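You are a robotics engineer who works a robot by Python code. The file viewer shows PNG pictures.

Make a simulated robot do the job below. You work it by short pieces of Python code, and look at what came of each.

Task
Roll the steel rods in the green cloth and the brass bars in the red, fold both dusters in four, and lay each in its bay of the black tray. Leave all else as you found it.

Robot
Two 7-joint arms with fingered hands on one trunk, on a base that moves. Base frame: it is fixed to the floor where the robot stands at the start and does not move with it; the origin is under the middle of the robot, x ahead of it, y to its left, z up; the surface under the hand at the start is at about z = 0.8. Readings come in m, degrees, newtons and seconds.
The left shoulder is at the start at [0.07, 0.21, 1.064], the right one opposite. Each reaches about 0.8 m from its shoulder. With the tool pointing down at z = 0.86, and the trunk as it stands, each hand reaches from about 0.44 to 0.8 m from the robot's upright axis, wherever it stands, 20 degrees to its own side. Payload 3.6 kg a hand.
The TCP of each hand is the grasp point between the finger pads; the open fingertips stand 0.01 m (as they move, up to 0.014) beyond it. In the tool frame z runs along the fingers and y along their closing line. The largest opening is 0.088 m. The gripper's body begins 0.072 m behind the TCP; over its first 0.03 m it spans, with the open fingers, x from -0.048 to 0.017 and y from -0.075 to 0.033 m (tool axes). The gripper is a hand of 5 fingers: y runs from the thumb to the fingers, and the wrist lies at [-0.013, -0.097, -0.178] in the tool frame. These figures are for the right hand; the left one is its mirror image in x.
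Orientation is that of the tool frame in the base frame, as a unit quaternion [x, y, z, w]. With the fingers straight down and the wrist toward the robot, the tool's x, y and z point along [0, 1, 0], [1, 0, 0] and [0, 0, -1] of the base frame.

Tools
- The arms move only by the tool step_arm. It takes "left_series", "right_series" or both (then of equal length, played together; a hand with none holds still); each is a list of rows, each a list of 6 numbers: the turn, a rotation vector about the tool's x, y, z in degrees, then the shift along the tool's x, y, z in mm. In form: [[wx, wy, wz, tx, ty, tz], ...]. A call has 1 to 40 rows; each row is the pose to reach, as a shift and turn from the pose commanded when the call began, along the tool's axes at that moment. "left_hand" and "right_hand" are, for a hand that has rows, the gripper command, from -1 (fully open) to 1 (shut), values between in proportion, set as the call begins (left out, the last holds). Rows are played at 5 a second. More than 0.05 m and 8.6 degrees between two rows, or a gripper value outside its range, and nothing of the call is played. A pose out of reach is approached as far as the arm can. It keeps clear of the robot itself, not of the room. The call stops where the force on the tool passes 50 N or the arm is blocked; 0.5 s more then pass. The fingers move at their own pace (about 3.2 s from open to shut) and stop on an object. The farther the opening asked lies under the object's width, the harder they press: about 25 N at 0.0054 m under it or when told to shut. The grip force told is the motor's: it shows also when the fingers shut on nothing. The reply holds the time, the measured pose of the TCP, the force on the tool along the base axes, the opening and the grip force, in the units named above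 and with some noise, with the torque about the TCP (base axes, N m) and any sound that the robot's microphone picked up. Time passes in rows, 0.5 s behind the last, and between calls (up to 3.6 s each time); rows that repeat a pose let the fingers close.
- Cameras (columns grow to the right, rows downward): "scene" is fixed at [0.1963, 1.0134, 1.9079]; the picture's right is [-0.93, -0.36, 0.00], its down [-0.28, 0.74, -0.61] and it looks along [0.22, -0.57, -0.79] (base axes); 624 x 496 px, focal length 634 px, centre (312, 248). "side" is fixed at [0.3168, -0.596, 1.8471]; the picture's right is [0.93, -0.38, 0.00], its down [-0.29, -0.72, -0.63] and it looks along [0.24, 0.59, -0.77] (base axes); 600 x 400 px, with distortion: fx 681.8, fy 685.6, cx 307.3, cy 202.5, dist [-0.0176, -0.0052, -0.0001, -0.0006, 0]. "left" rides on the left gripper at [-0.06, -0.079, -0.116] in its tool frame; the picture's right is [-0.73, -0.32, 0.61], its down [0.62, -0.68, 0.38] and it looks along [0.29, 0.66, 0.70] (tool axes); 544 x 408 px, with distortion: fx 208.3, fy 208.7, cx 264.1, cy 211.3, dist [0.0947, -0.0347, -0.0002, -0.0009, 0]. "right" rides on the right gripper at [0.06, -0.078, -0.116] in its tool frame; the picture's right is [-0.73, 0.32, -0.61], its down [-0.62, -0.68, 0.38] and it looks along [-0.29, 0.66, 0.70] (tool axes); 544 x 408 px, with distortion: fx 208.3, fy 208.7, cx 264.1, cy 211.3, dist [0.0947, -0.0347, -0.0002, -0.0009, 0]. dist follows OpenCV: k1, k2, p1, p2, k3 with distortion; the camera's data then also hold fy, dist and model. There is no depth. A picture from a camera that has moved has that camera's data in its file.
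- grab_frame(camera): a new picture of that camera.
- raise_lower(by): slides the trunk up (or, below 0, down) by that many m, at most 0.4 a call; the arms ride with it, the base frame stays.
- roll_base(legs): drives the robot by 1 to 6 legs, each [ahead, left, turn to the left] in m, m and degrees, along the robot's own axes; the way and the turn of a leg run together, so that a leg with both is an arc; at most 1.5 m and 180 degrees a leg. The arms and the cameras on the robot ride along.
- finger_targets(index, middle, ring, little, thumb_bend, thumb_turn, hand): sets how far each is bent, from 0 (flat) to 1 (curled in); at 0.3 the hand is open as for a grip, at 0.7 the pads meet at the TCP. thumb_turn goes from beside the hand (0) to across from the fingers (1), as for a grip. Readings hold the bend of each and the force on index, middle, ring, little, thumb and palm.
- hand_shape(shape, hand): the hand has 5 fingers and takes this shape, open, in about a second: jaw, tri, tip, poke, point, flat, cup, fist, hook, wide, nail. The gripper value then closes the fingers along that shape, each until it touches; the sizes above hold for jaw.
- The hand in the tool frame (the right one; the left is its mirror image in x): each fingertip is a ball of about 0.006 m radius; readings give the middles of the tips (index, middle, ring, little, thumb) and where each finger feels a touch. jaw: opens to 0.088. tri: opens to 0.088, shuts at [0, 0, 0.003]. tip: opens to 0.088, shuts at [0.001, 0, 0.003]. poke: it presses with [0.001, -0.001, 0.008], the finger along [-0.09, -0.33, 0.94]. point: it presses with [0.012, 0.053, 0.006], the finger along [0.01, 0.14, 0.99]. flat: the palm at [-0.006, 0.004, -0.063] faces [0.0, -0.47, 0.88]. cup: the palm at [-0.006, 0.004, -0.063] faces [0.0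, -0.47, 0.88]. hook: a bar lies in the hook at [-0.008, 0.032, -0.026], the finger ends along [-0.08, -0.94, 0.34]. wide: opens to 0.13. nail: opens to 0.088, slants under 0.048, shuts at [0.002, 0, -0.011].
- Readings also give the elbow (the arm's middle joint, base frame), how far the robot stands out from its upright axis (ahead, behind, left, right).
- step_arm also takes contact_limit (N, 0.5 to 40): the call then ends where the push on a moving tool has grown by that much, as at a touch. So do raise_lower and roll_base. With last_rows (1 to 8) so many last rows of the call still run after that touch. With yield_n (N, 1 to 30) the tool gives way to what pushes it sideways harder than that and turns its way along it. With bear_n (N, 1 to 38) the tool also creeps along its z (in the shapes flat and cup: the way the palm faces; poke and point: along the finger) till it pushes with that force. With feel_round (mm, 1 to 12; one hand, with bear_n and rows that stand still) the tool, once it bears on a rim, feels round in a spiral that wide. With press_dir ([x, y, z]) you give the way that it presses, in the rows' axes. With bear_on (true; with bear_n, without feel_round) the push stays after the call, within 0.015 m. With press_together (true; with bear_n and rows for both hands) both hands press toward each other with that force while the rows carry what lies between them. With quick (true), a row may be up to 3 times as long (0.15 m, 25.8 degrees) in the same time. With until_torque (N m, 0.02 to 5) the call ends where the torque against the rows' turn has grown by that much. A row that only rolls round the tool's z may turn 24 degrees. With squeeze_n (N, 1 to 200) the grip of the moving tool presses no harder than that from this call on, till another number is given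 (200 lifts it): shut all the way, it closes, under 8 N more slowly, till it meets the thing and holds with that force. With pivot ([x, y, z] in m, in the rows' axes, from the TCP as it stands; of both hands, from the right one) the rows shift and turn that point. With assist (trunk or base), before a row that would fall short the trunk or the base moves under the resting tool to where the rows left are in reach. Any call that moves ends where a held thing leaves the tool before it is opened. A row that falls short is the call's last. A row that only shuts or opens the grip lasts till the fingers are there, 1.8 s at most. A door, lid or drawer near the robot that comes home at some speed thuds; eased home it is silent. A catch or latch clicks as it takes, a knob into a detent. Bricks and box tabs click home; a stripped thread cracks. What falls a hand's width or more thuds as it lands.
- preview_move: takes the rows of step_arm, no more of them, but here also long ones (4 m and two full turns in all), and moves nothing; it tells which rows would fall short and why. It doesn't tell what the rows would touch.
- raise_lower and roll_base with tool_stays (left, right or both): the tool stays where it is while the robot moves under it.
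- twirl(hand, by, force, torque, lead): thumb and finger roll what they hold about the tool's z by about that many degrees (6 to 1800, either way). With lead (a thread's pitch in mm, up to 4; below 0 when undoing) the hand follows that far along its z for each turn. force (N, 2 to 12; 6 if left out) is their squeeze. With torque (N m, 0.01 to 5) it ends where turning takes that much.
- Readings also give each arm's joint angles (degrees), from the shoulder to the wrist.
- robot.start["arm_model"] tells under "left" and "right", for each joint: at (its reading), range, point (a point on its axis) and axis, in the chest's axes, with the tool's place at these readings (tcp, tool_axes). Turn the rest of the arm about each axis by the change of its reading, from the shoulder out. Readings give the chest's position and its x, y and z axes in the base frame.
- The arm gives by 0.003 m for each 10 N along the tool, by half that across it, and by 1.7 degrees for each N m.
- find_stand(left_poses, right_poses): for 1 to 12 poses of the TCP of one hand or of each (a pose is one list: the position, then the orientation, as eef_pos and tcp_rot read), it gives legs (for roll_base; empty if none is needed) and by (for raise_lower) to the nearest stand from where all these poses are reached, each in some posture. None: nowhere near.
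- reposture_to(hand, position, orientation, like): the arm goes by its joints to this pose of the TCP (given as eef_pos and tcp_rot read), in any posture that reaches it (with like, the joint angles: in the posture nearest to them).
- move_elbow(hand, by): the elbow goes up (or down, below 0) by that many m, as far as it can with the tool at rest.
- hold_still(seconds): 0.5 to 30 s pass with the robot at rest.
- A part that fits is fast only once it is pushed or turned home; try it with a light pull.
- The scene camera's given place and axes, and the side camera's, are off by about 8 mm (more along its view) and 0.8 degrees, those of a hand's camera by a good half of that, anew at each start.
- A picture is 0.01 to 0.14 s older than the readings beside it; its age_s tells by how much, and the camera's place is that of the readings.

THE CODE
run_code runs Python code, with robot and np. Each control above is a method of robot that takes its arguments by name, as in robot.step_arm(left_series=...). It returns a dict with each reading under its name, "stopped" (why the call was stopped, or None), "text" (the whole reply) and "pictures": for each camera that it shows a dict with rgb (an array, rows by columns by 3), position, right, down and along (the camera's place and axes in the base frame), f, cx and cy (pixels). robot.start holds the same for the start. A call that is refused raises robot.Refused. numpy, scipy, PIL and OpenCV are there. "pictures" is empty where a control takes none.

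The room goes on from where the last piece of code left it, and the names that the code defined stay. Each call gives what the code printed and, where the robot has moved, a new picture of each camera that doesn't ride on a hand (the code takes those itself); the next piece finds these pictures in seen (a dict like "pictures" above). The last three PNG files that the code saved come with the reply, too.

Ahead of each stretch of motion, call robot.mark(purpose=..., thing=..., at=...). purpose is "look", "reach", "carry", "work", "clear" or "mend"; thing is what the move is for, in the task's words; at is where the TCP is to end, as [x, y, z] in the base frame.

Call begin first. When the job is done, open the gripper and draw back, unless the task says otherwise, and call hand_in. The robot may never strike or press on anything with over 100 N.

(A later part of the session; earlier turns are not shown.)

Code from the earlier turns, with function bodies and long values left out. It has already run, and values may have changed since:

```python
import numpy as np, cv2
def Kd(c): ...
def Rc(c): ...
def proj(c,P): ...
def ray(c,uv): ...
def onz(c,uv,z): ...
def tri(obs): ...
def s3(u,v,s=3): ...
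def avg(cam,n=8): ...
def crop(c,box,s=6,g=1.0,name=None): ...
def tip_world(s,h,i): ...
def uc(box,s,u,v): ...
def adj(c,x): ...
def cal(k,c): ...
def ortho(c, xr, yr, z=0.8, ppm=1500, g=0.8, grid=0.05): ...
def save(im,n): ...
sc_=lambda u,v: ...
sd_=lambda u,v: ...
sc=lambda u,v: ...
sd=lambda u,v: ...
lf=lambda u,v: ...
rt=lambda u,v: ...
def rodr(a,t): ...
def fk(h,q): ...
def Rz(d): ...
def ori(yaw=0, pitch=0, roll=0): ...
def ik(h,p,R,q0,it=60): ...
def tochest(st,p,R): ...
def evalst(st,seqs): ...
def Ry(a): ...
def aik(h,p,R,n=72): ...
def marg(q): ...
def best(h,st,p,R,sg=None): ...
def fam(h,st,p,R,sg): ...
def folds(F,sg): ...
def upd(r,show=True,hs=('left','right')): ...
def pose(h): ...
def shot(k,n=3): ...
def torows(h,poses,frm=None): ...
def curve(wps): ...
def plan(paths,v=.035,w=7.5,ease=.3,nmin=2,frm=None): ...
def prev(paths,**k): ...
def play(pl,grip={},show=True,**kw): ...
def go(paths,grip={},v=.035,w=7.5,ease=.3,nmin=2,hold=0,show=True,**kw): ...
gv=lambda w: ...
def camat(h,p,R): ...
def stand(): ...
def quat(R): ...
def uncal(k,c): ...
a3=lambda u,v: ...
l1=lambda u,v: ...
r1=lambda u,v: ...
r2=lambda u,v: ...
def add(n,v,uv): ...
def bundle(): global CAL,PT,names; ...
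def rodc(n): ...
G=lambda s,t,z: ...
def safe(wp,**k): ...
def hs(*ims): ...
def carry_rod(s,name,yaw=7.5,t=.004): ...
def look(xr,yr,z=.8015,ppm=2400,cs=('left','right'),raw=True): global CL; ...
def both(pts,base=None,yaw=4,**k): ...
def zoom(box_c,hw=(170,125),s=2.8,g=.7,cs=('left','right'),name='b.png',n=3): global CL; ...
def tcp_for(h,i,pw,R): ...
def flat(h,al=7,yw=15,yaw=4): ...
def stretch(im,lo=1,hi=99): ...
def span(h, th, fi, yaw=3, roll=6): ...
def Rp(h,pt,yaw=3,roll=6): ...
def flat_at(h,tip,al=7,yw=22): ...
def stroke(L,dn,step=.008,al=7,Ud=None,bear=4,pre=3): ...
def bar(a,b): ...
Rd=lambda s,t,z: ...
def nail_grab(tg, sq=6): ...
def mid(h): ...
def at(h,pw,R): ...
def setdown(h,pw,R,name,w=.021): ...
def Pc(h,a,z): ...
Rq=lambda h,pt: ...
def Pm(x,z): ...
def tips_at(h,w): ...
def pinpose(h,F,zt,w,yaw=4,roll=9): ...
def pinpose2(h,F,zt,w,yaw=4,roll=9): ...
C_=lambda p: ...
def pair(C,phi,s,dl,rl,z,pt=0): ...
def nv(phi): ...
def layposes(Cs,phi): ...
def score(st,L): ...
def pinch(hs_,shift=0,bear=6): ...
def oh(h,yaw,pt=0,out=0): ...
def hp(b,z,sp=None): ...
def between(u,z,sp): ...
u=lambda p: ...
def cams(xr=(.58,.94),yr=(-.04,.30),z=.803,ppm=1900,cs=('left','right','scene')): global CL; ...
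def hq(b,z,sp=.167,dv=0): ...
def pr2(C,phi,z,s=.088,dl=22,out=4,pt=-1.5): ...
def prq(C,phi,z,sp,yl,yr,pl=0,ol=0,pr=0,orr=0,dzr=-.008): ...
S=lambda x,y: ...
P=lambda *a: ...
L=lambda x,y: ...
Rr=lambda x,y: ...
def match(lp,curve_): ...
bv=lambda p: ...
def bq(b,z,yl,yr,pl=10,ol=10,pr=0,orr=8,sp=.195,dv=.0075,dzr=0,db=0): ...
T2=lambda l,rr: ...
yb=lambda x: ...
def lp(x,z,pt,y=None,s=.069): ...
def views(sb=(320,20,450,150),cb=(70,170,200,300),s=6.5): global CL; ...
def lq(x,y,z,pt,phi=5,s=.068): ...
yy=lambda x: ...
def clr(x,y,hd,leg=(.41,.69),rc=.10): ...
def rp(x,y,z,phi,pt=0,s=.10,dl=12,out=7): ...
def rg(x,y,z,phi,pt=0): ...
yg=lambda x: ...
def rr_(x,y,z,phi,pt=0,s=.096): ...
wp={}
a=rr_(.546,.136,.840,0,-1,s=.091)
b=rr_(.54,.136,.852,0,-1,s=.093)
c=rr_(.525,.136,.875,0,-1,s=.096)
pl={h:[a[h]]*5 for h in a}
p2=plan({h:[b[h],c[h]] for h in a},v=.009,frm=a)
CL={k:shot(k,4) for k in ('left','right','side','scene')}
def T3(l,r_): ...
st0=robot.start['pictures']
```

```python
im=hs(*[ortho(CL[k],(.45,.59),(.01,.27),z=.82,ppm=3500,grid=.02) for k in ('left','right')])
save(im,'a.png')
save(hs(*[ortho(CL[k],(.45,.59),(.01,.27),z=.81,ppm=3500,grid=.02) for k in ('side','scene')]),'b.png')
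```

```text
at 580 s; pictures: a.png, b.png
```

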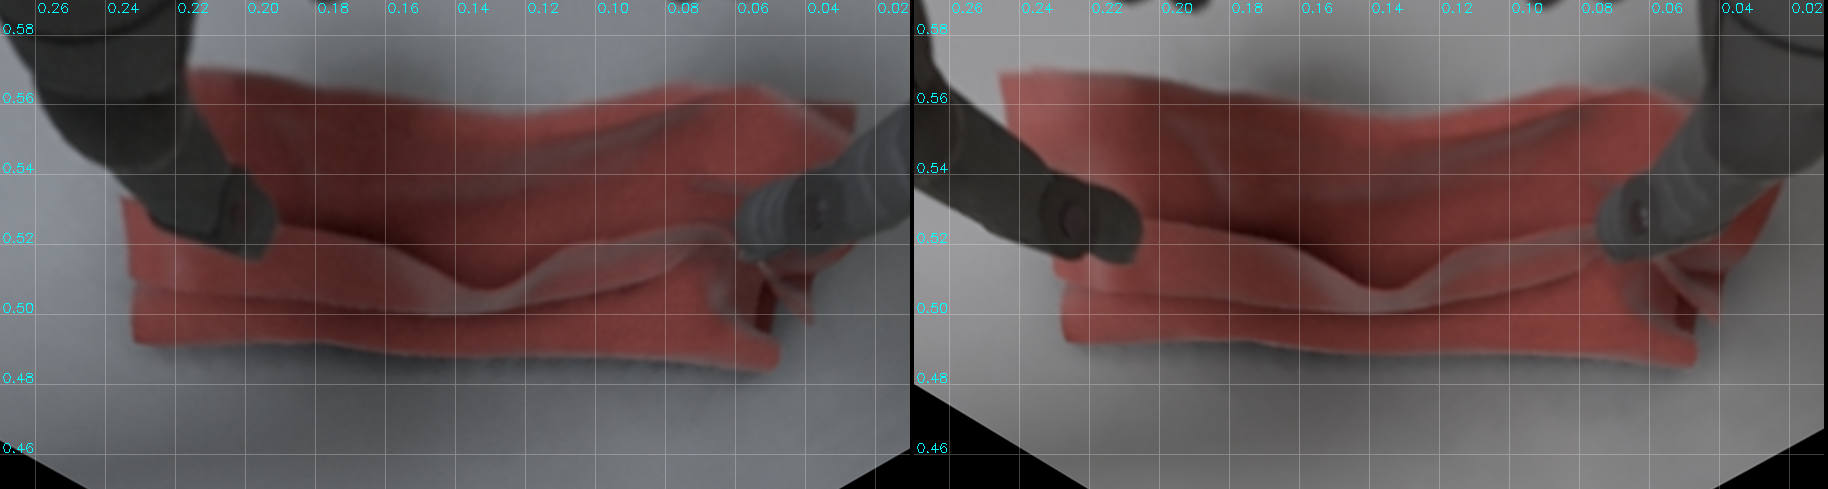

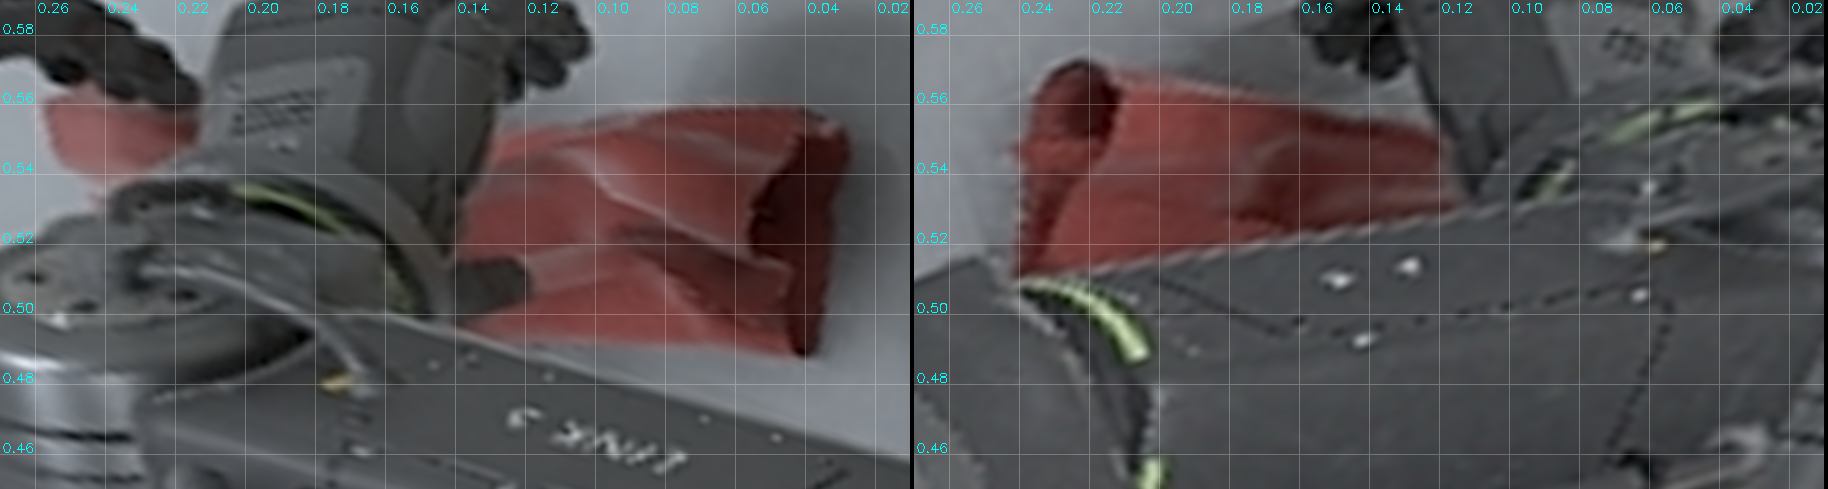

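```python
robot.mark(purpose='reach',thing='loose end of the red cloth',at=[.515,.135,.832])
a=rr_(.517,.135,.85,0,-1,s=.092);b=rr_(.515,.135,.832,0,-1,s=.091)
wp={h:[a[h],b[h]] for h in a}
if safe(wp,v=.012):
    r=go(wp,v=.012,hold=2)
    for h in ('left','right'): print(h,r[h+'_mean force'],np.array([tip_world(r,h,i) for i in range(5)]).round(4).tolist())
def V4():
    global CL
    CL={k:shot(k,4) for k in ('left','right','side','scene')}
    save(hs(crop(CL['side'],(235,230,315,300),10,.6),crop(CL['scene'],(275,205,335,270),11,.6)),'a.png')
    save(hs(crop(CL['left'],(200,90,520,370),3,.7),crop(CL['right'],(30,90,350,390),2.8,.7)),'b.png')
V4()
```

```text
t 581.1 stopped: None
  left [0.5143 0.1806 0.832 ] ypr [-11.6  -1.   -6.9] F [-0.2, 0.4, 0.0] w 0.0398 g 0.0 [0.0, 0.0, 0.1, 0.1, 0.1, 0.0] q [59.6, 34.1, -92.9, 111.4, 22.2, -64.7, 82.3]
  right [0.5145 0.0896 0.8322] ypr [12.2 -0.9  7.2] F [-0.3, 0.0, 0.9] w 0.0398 g 0.1 [0.0, 0.0, 0.0, 0.0, 0.0, 0.1] q [52.8, 40.6, -84.7, 113.8, 22.7, -62.4, 73.9]
left [-0.26, 0.09, 0.18] [[0.5392, 0.1701, 0.8306], [0.5415, 0.183, 0.8285], [0.5455, 0.1973, 0.8299], [0.5487, 0.2107, 0.8386], [0.4876, 0.185, 0.8303]]
right [-0.19, -0.2, 0.69] [[0.5399, 0.1004, 0.8295], [0.5416, 0.0878, 0.8286], [0.545, 0.0727, 0.8292], [0.549, 0.0605, 0.8385], [0.4887, 0.0839, 0.8295]]
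at 581 s; pictures: scene, side, a.png, b.png
```

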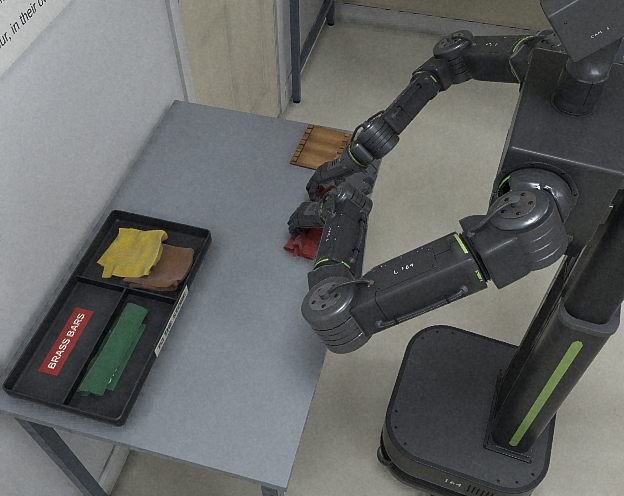

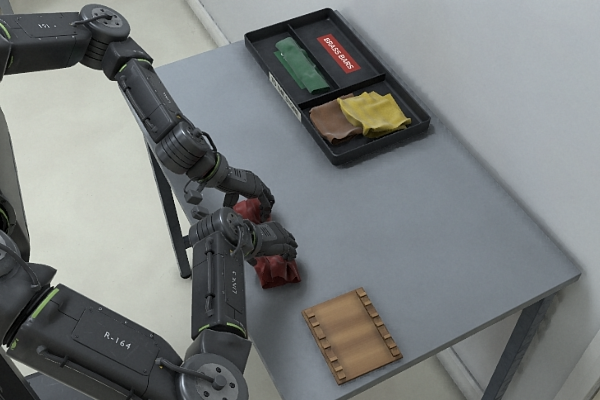

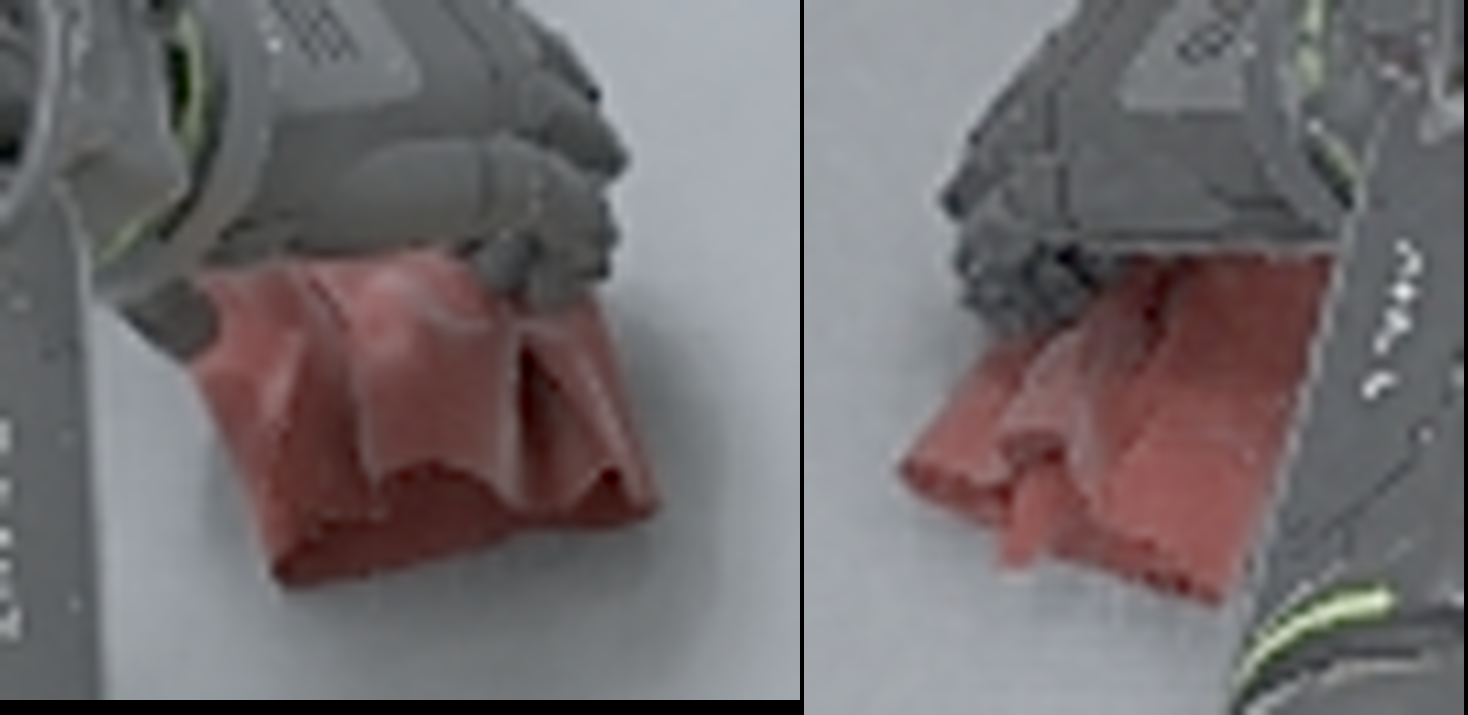

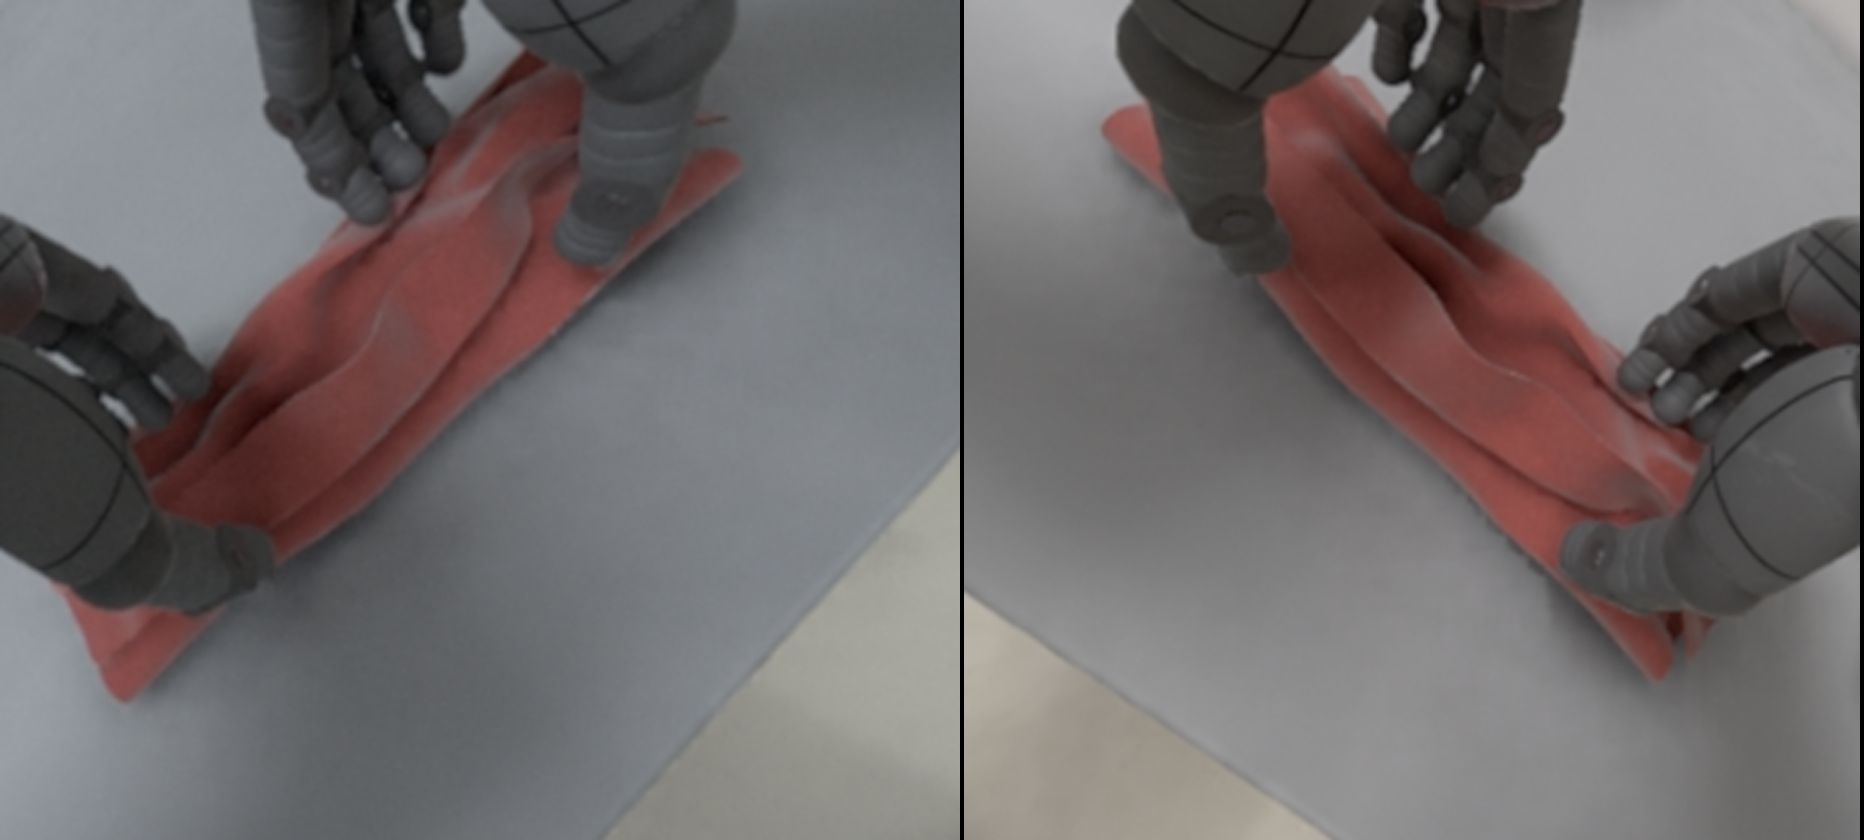

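```python
b=rr_(.515,.135,.832,0,-1,s=.091)
r=play({h:[b[h]]*9 for h in b},{'left':1,'right':1},squeeze_n=12)
robot.mark(purpose='mend',thing='loose end of the red cloth',at=[.525,.135,.862])
c=rr_(.525,.135,.862,0,-1,s=.093)
r=go({h:[c[h]] for h in c},v=.007,hold=2)
for h in ('left','right'): print(h,r[h+'_mean force'],np.array([tip_world(r,h,i) for i in range(5)]).round(4).tolist())
V4()
```

```text
t 583.5 stopped: None
  left [0.5154 0.1804 0.8323] ypr [-11.6  -1.   -6.9] F [-0.1, 0.5, 0.2] w 0.0 g 12.5 [0.0, 0.0, 0.0, 0.0, 0.0, 0.0] q [59.7, 34.1, -92.9, 111.2, 22.3, -64.7, 82.2]
  right [0.5152 0.09   0.8319] ypr [11.7 -1.3  7.3] F [-0.3, -0.4, 0.9] w 0.0 g 11.2 [0.0, 0.0, 0.1, 0.0, 0.1, 0.0] q [52.5, 40.5, -84.6, 113.8, 21.8, -62.5, 74.6]
t 585.8 stopped: None
  left [0.5251 0.1813 0.8619] ypr [-12.1  -0.9  -6.9] F [-0.2, -0.2, -0.2] w 0.0 g 3.1 [0.0, 0.1, 0.1, 0.0, 0.0, 0.1] q [63.8, 34.8, -91.9, 112.8, 27.5, -65.8, 80.3]
  right [0.5248 0.0885 0.862 ] ypr [11.8 -0.9  6.8] F [-0.3, 0.6, 0.6] w 0.0 g 11.6 [0.0, 0.0, 0.0, 0.1, 0.0, 0.0] q [57.2, 40.9, -84.2, 115.4, 27.3, -65.2, 73.2]
left [-0.25, 0.04, 0.09] [[0.5239, 0.1743, 0.8595], [0.53, 0.1899, 0.8573], [0.5316, 0.2038, 0.8599], [0.5368, 0.2161, 0.8681], [0.5255, 0.1828, 0.8613]]
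right [-0.25, 0.56, 0.44] [[0.5234, 0.0946, 0.8599], [0.5266, 0.0778, 0.8569], [0.5282, 0.0658, 0.8589], [0.5321, 0.052, 0.8675], [0.5168, 0.0858, 0.8589]]
at 586 s; pictures: scene, side, a.png, b.png
```

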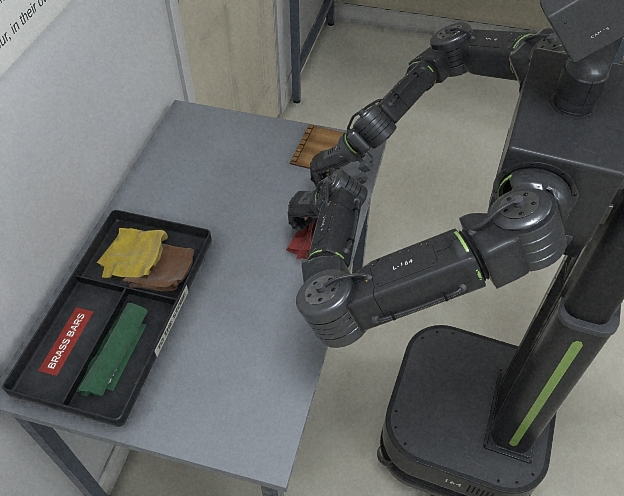

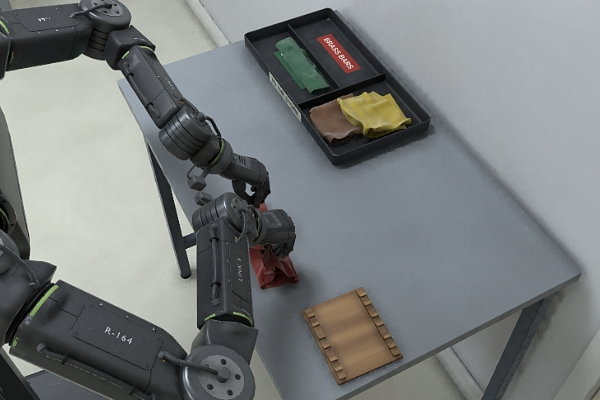

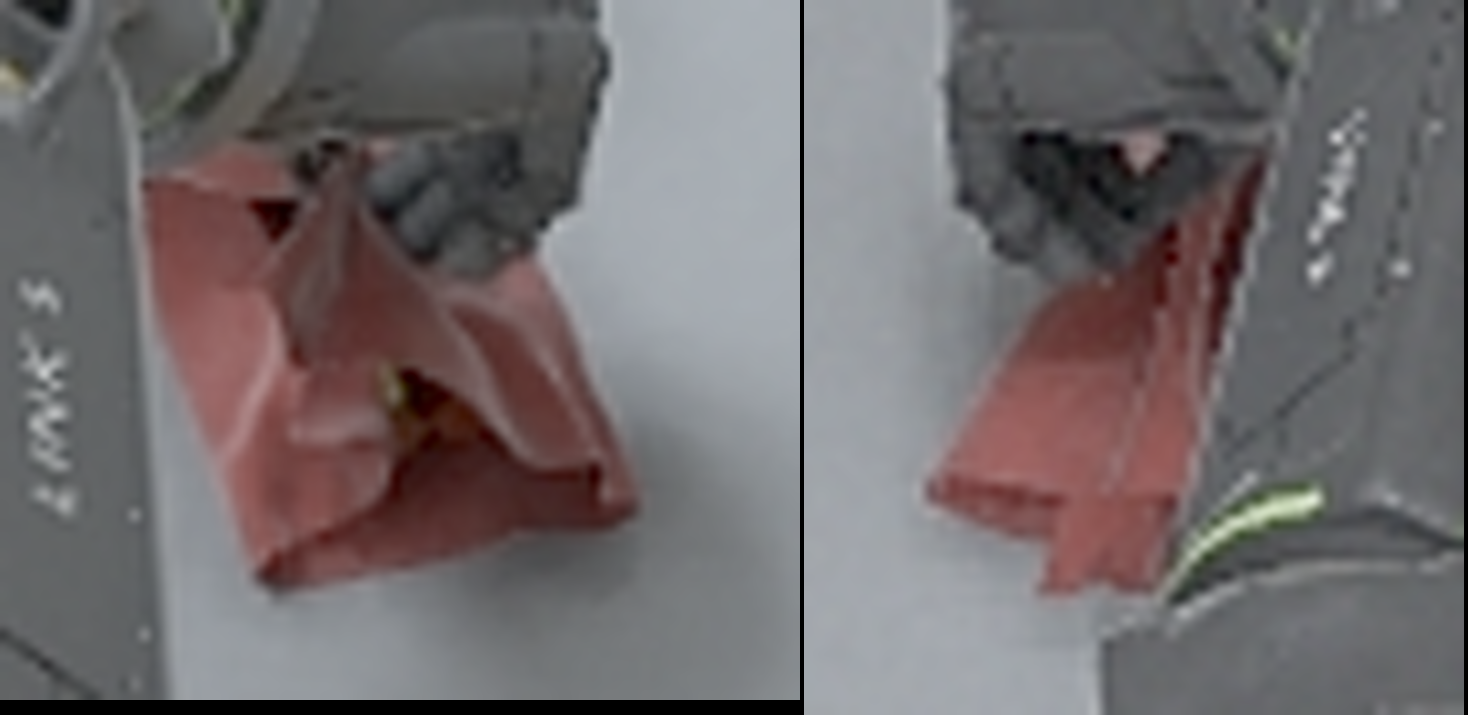

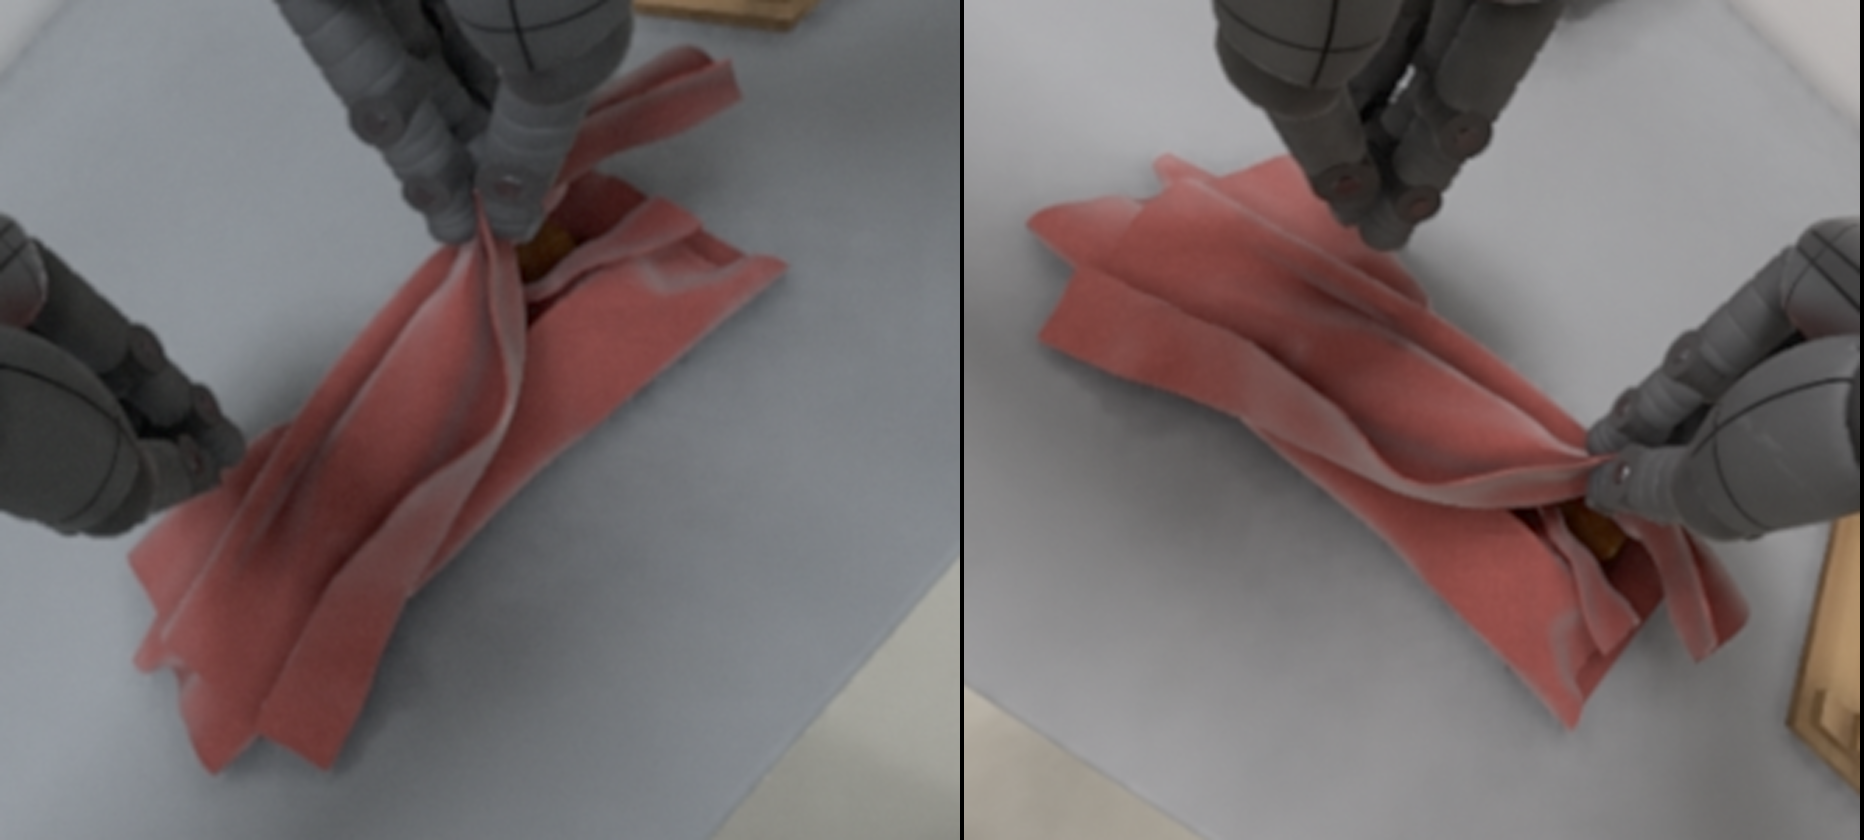

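```python
for n,l,r_ in [('rearL',(213,772),(1030,215)),('colL_low',(325,768),(1042,338)),('colL_top',(262,712),(1080,268)),('col_top18',(335,580),(1245,345)),('col_low18',(405,600),(1240,415)),('col_top15',(440,465),(1365,440)),('rearR',(787,267),(1572,727)),('bar',(575,245),(1608,558)),('inner',(698,225),(1637,622)),('tab',(140,662),(1160,160))]:
    print(n,T3(l,r_))
save(hs(*[ortho(CL[k],(.45,.59),(.01,.27),z=.815,ppm=3500,grid=.02) for k in ('left','right')]),'a.png')
save(hs(*[ortho(CL[k],(.45,.59),(.01,.27),z=.81,ppm=3500,grid=.02) for k in ('side','scene')]),'b.png')
```

```text
rearL (array([0.4897, 0.241 , 0.8044]), [array([-1. , -1.3]), array([-1.7,  1. ])])
colL_low (array([0.4747, 0.2176, 0.7895]), [array([-0.5, -0.6]), array([-0.7,  0.5])])
colL_top (array([0.4848, 0.2141, 0.8202]), [array([0.4, 0.4]), array([ 0.5, -0.4])])
col_top18 (array([0.4959, 0.1779, 0.8214]), [array([0., 0.]), array([ 0., -0.])])
col_low18 (array([0.4883, 0.1692, 0.8003]), [array([-0.8, -0.8]), array([-0.9,  0.8])])
col_top15 (array([0.4936, 0.1379, 0.8336]), [array([0.2, 0.2]), array([ 0.2, -0.2])])
rearR (array([0.485 , 0.0428, 0.8064]), [array([-1.7, -0.8]), array([-0.8,  1.5])])
bar (array([0.5284, 0.059 , 0.8067]), [array([-1.3, -1. ]), array([-1. ,  1.2])])
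inner (array([0.4989, 0.0568, 0.8385]), [array([-5.4, -7.2]), array([-7.1,  5.2])])
tab (array([0.5302, 0.2497, 0.7984]), [array([0.3, 0.3]), array([ 0.4, -0.3])])
at 586 s; pictures: a.png, b.png
```

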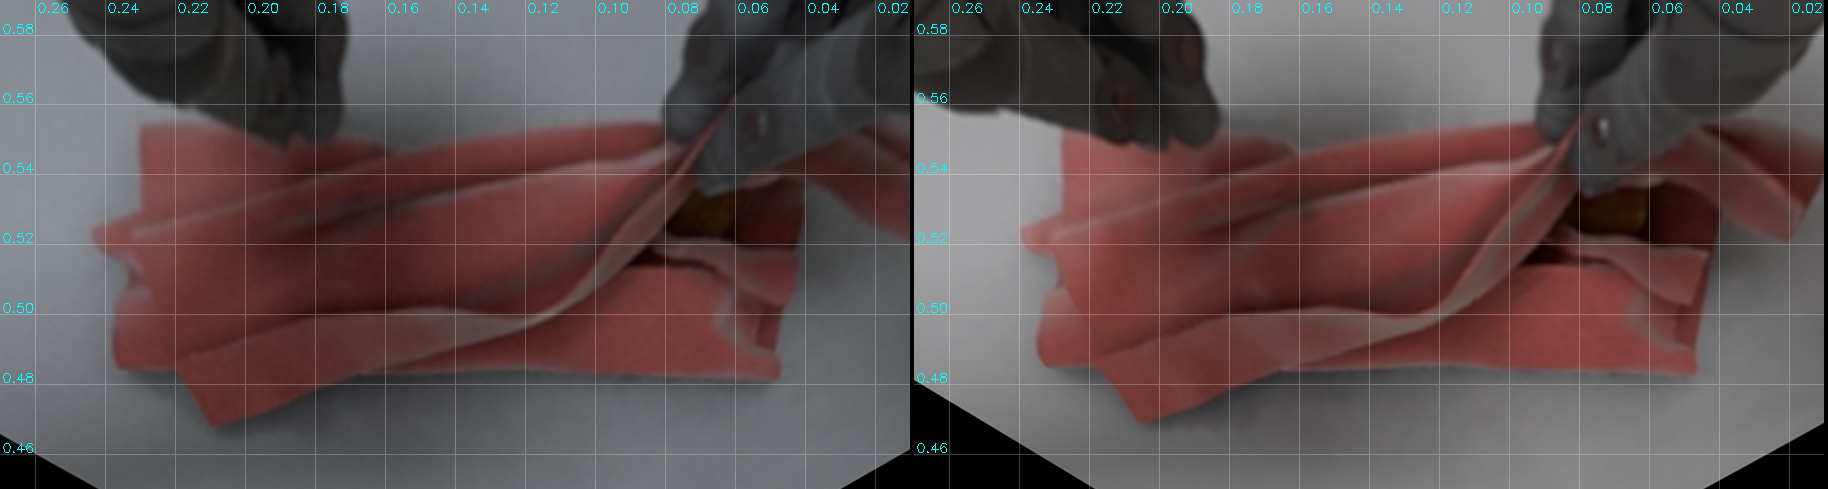

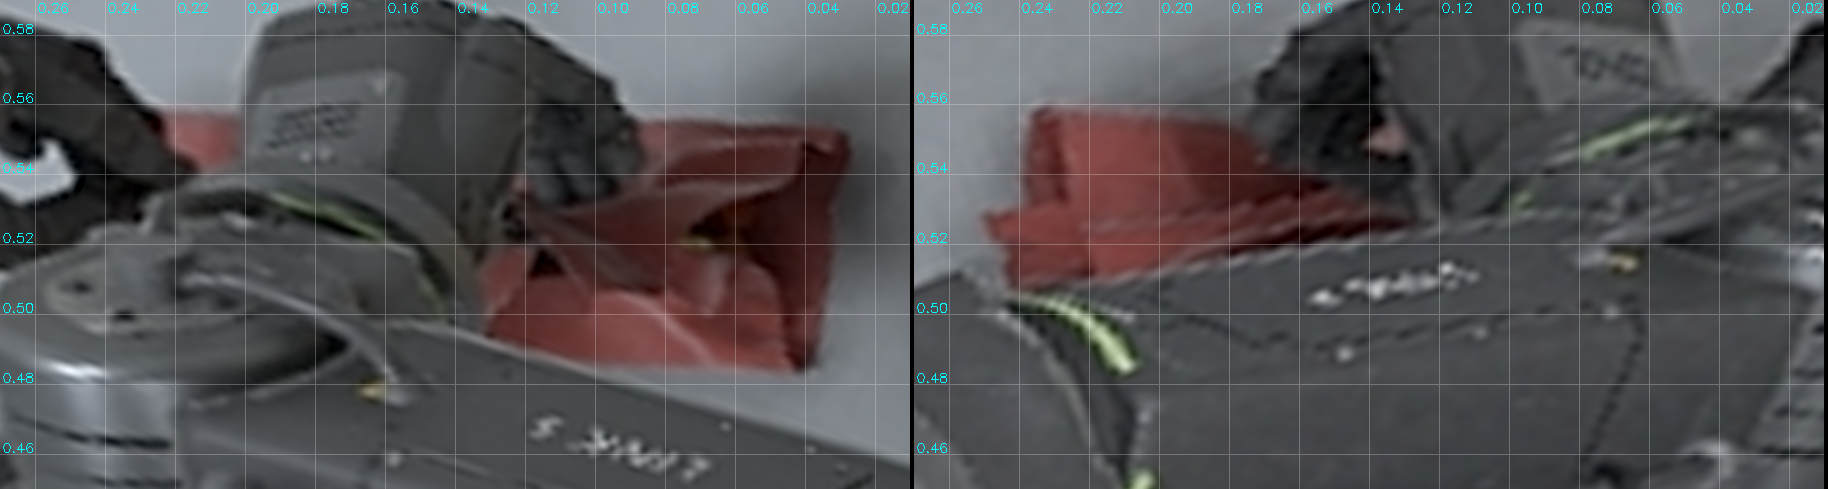

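```python
robot.mark(purpose='work',thing='loose end of the red cloth',at=[.474,.09,.822])
A=[rr_(.503,.136,.862,0,-1,s=.093),rr_(.483,.137,.846,0,-1,s=.093),rr_(.474,.137,.822,0,-1,s=.093)]
B=[rr_(.515,.137,.862,0,-1,s=.093),rr_(.505,.137,.858,0,-1,s=.093),rr_(.497,.137,.85,0,-1,s=.093)]
wp={'right':[a['right'] for a in A],'left':[b['left'] for b in B]}
if safe(wp,v=.009):
    r=go(wp,{'left':gv(.012)},v=.009,hold=2)
    for h in ('left','right'): print(h,r[h+'_mean force'],np.array([tip_world(r,h,i) for i in range(5)]).round(4).tolist())
V4()
```

```text
t 588.8 stopped: None
  right [0.4737 0.0906 0.8215] ypr [11.8 -0.9  6.8] F [-0.1, 1.0, 1.1] w 0.0 g 11.8 [0.0, 0.0, 0.1, 0.1, 0.1, 0.1] q [49.0, 42.0, -86.6, 120.0, 16.0, -66.4, 78.7]
  left [0.4968 0.1839 0.8499] ypr [-12.1  -0.9  -6.9] F [0.1, 0.4, -0.1] w 0.0104 g 0.1 [0.0, 0.1, 0.0, 0.1, 0.0, 0.0] q [60.6, 36.2, -92.7, 117.2, 22.9, -68.1, 83.1]
left [-0.03, 0.31, 0.08] [[0.5073, 0.1764, 0.8463], [0.5104, 0.1895, 0.8455], [0.5149, 0.2039, 0.847], [0.5184, 0.2174, 0.8563], [0.4841, 0.1864, 0.8469]]
right [-0.39, 0.91, 0.92] [[0.4734, 0.0971, 0.8196], [0.4755, 0.0799, 0.8164], [0.4771, 0.0679, 0.8184], [0.481, 0.0541, 0.827], [0.4657, 0.0879, 0.8184]]
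at 589 s; pictures: scene, side, a.png, b.png
```

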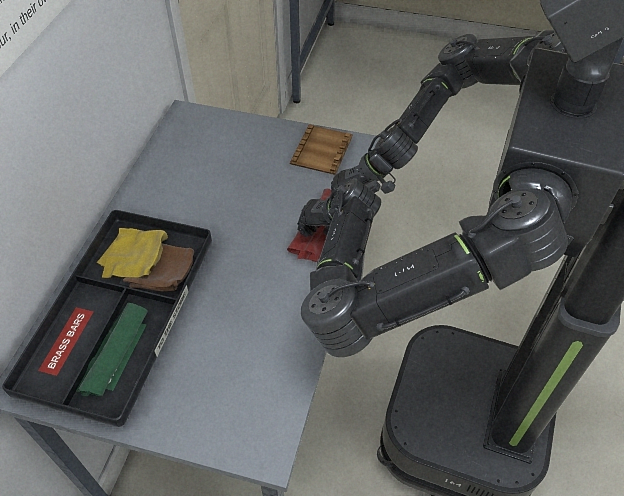

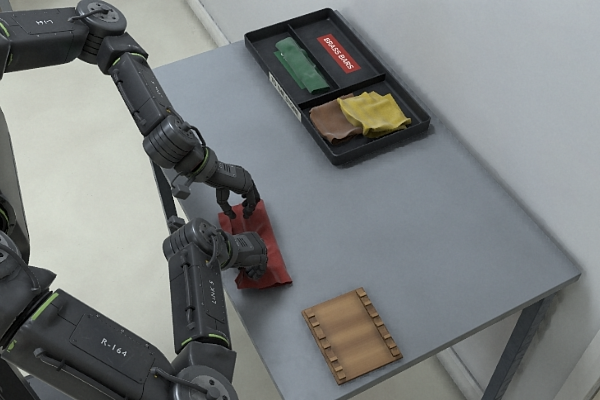

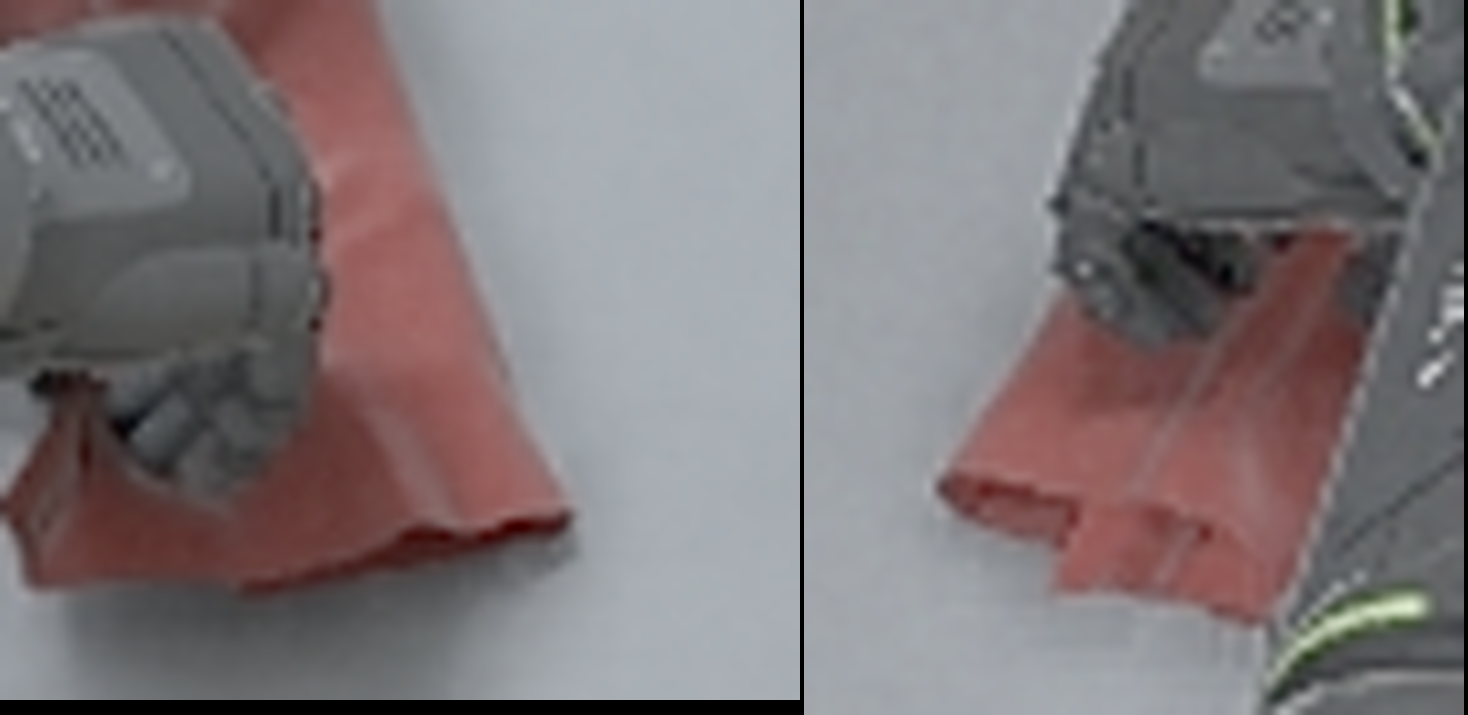

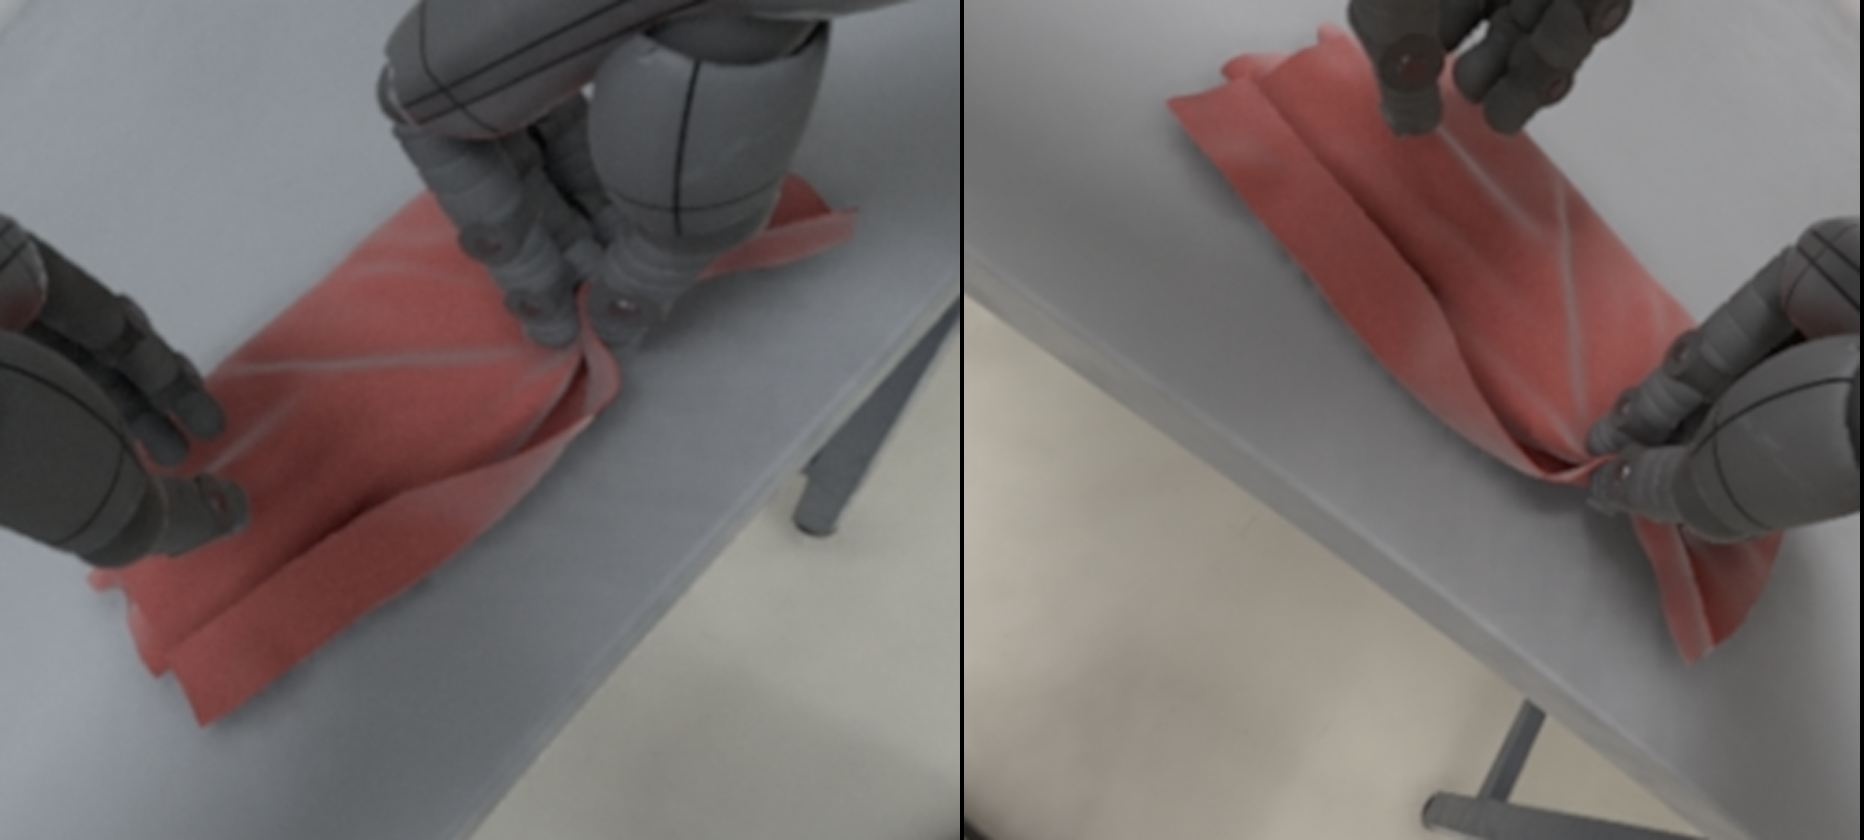

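```python
for n,l,r_ in [('colL_low',(204,724),(1168,102)),('colL_top',(170,662),(1250,80)),('rearL',(158,676),(1222,72)),('col_top',(385,500),(1440,300)),('tab',(92,582),(1325,30))]:
    print(n,T3(l,r_))
save(hs(*[ortho(CL[k],(.41,.57),(.01,.27),z=.812,ppm=3500,grid=.02) for k in ('left','right')]),'a.png')
save(hs(*[ortho(CL[k],(.41,.57),(.01,.27),z=.81,ppm=3500,grid=.02) for k in ('side','scene')]),'b.png')
```

```text
colL_low (array([0.4674, 0.2342, 0.8032]), [array([-0.1, -0.8]), array([-1. , -0.1])])
colL_top (array([0.4864, 0.2327, 0.8065]), [array([ 0. , -2.3]), array([-2.9, -0.4])])
rearL (array([0.4885, 0.2423, 0.7992]), [array([-0. , -0.6]), array([-0.7, -0.1])])
col_top (array([0.4755, 0.1549, 0.8086]), [array([-0.1, -1.8]), array([-2.1, -0. ])])
tab (array([0.5325, 0.251 , 0.7963]), [array([-0. , -0.1]), array([-0.1, -0. ])])
at 589 s; pictures: a.png, b.png
```

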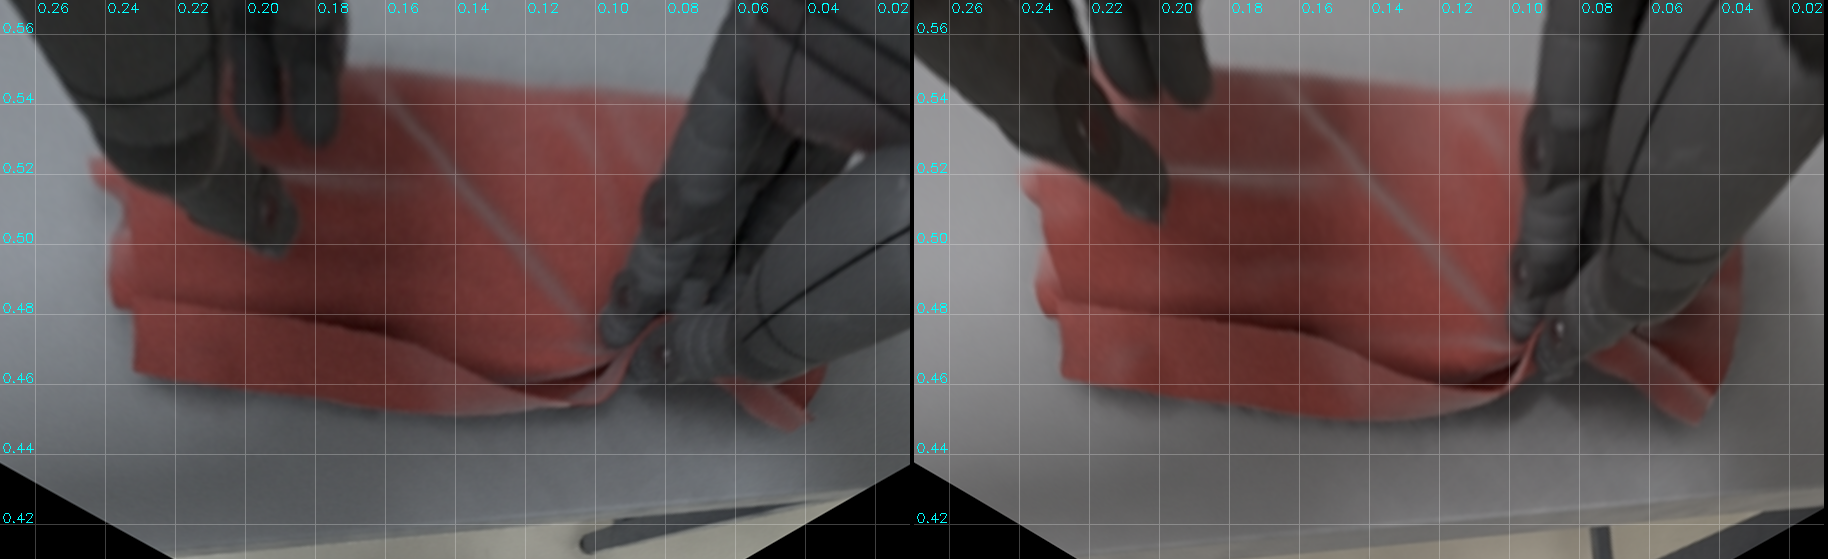

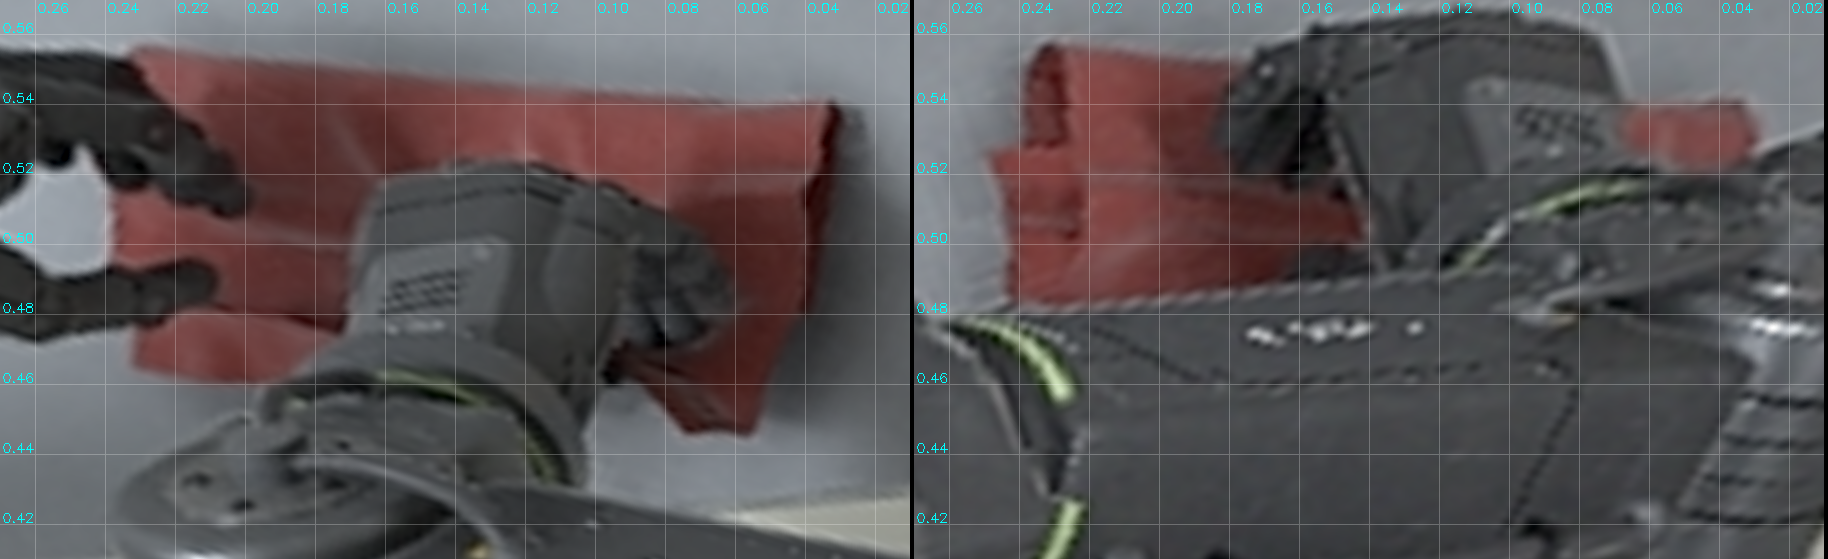

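```python
robot.mark(purpose='work',thing='loose end of the red cloth',at=[.417,.137,.815])
f=lambda x,z,h:rr_(x,.137,z,0,0,s=.095)[h]
wp={'left':[f(.474,.846,'left'),f(.466,.832,'left'),f(.465,.817,'left')],'right':[f(.464,.821,'right'),f(.455,.819,'right'),f(.451,.816,'right')]}
wp2={h:[f(.44,.8145,h),f(.417,.8145,h)] for h in wp}
if safe({h:wp[h]+wp2[h] for h in wp},v=.008):
    r=go(wp,{'left':gv(.04),'right':gv(.04)},v=.006,hold=2,contact_limit=6)
    for h in ('left','right'): print(h,r.get(h+'_mean force'),np.array([tip_world(r,h,i) for i in range(5)]).round(4).tolist())
V4()
```

```text
t 592.3 stopped: None
  left [0.4651 0.1841 0.8171] ypr [-11.6   0.1  -7.5] F [-0.4, -0.3, 0.0] w 0.0386 g 0.0 [0.0, 0.0, 0.0, 0.0, 0.1, 0.0] q [56.0, 36.4, -95.7, 118.4, 16.4, -68.1, 87.3]
  right [0.4511 0.0892 0.8166] ypr [12.1 -0.3  7.1] F [-0.4, 0.6, 0.7] w 0.0403 g 0.0 [0.0, 0.1, 0.0, 0.1, 0.0, 0.0] q [47.8, 43.3, -88.5, 123.1, 13.8, -67.3, 80.8]
left [-0.42, -0.08, 0.0] [[0.4901, 0.1733, 0.8143], [0.492, 0.1873, 0.8126], [0.4944, 0.201, 0.8138], [0.4996, 0.2142, 0.8219], [0.4387, 0.1897, 0.8137]]
right [-0.32, 0.54, 0.75] [[0.475, 0.1001, 0.8144], [0.4786, 0.0866, 0.8126], [0.4832, 0.0724, 0.8136], [0.4865, 0.0592, 0.8219], [0.4246, 0.0842, 0.8139]]
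at 592 s; pictures: scene, side, a.png, b.png
```

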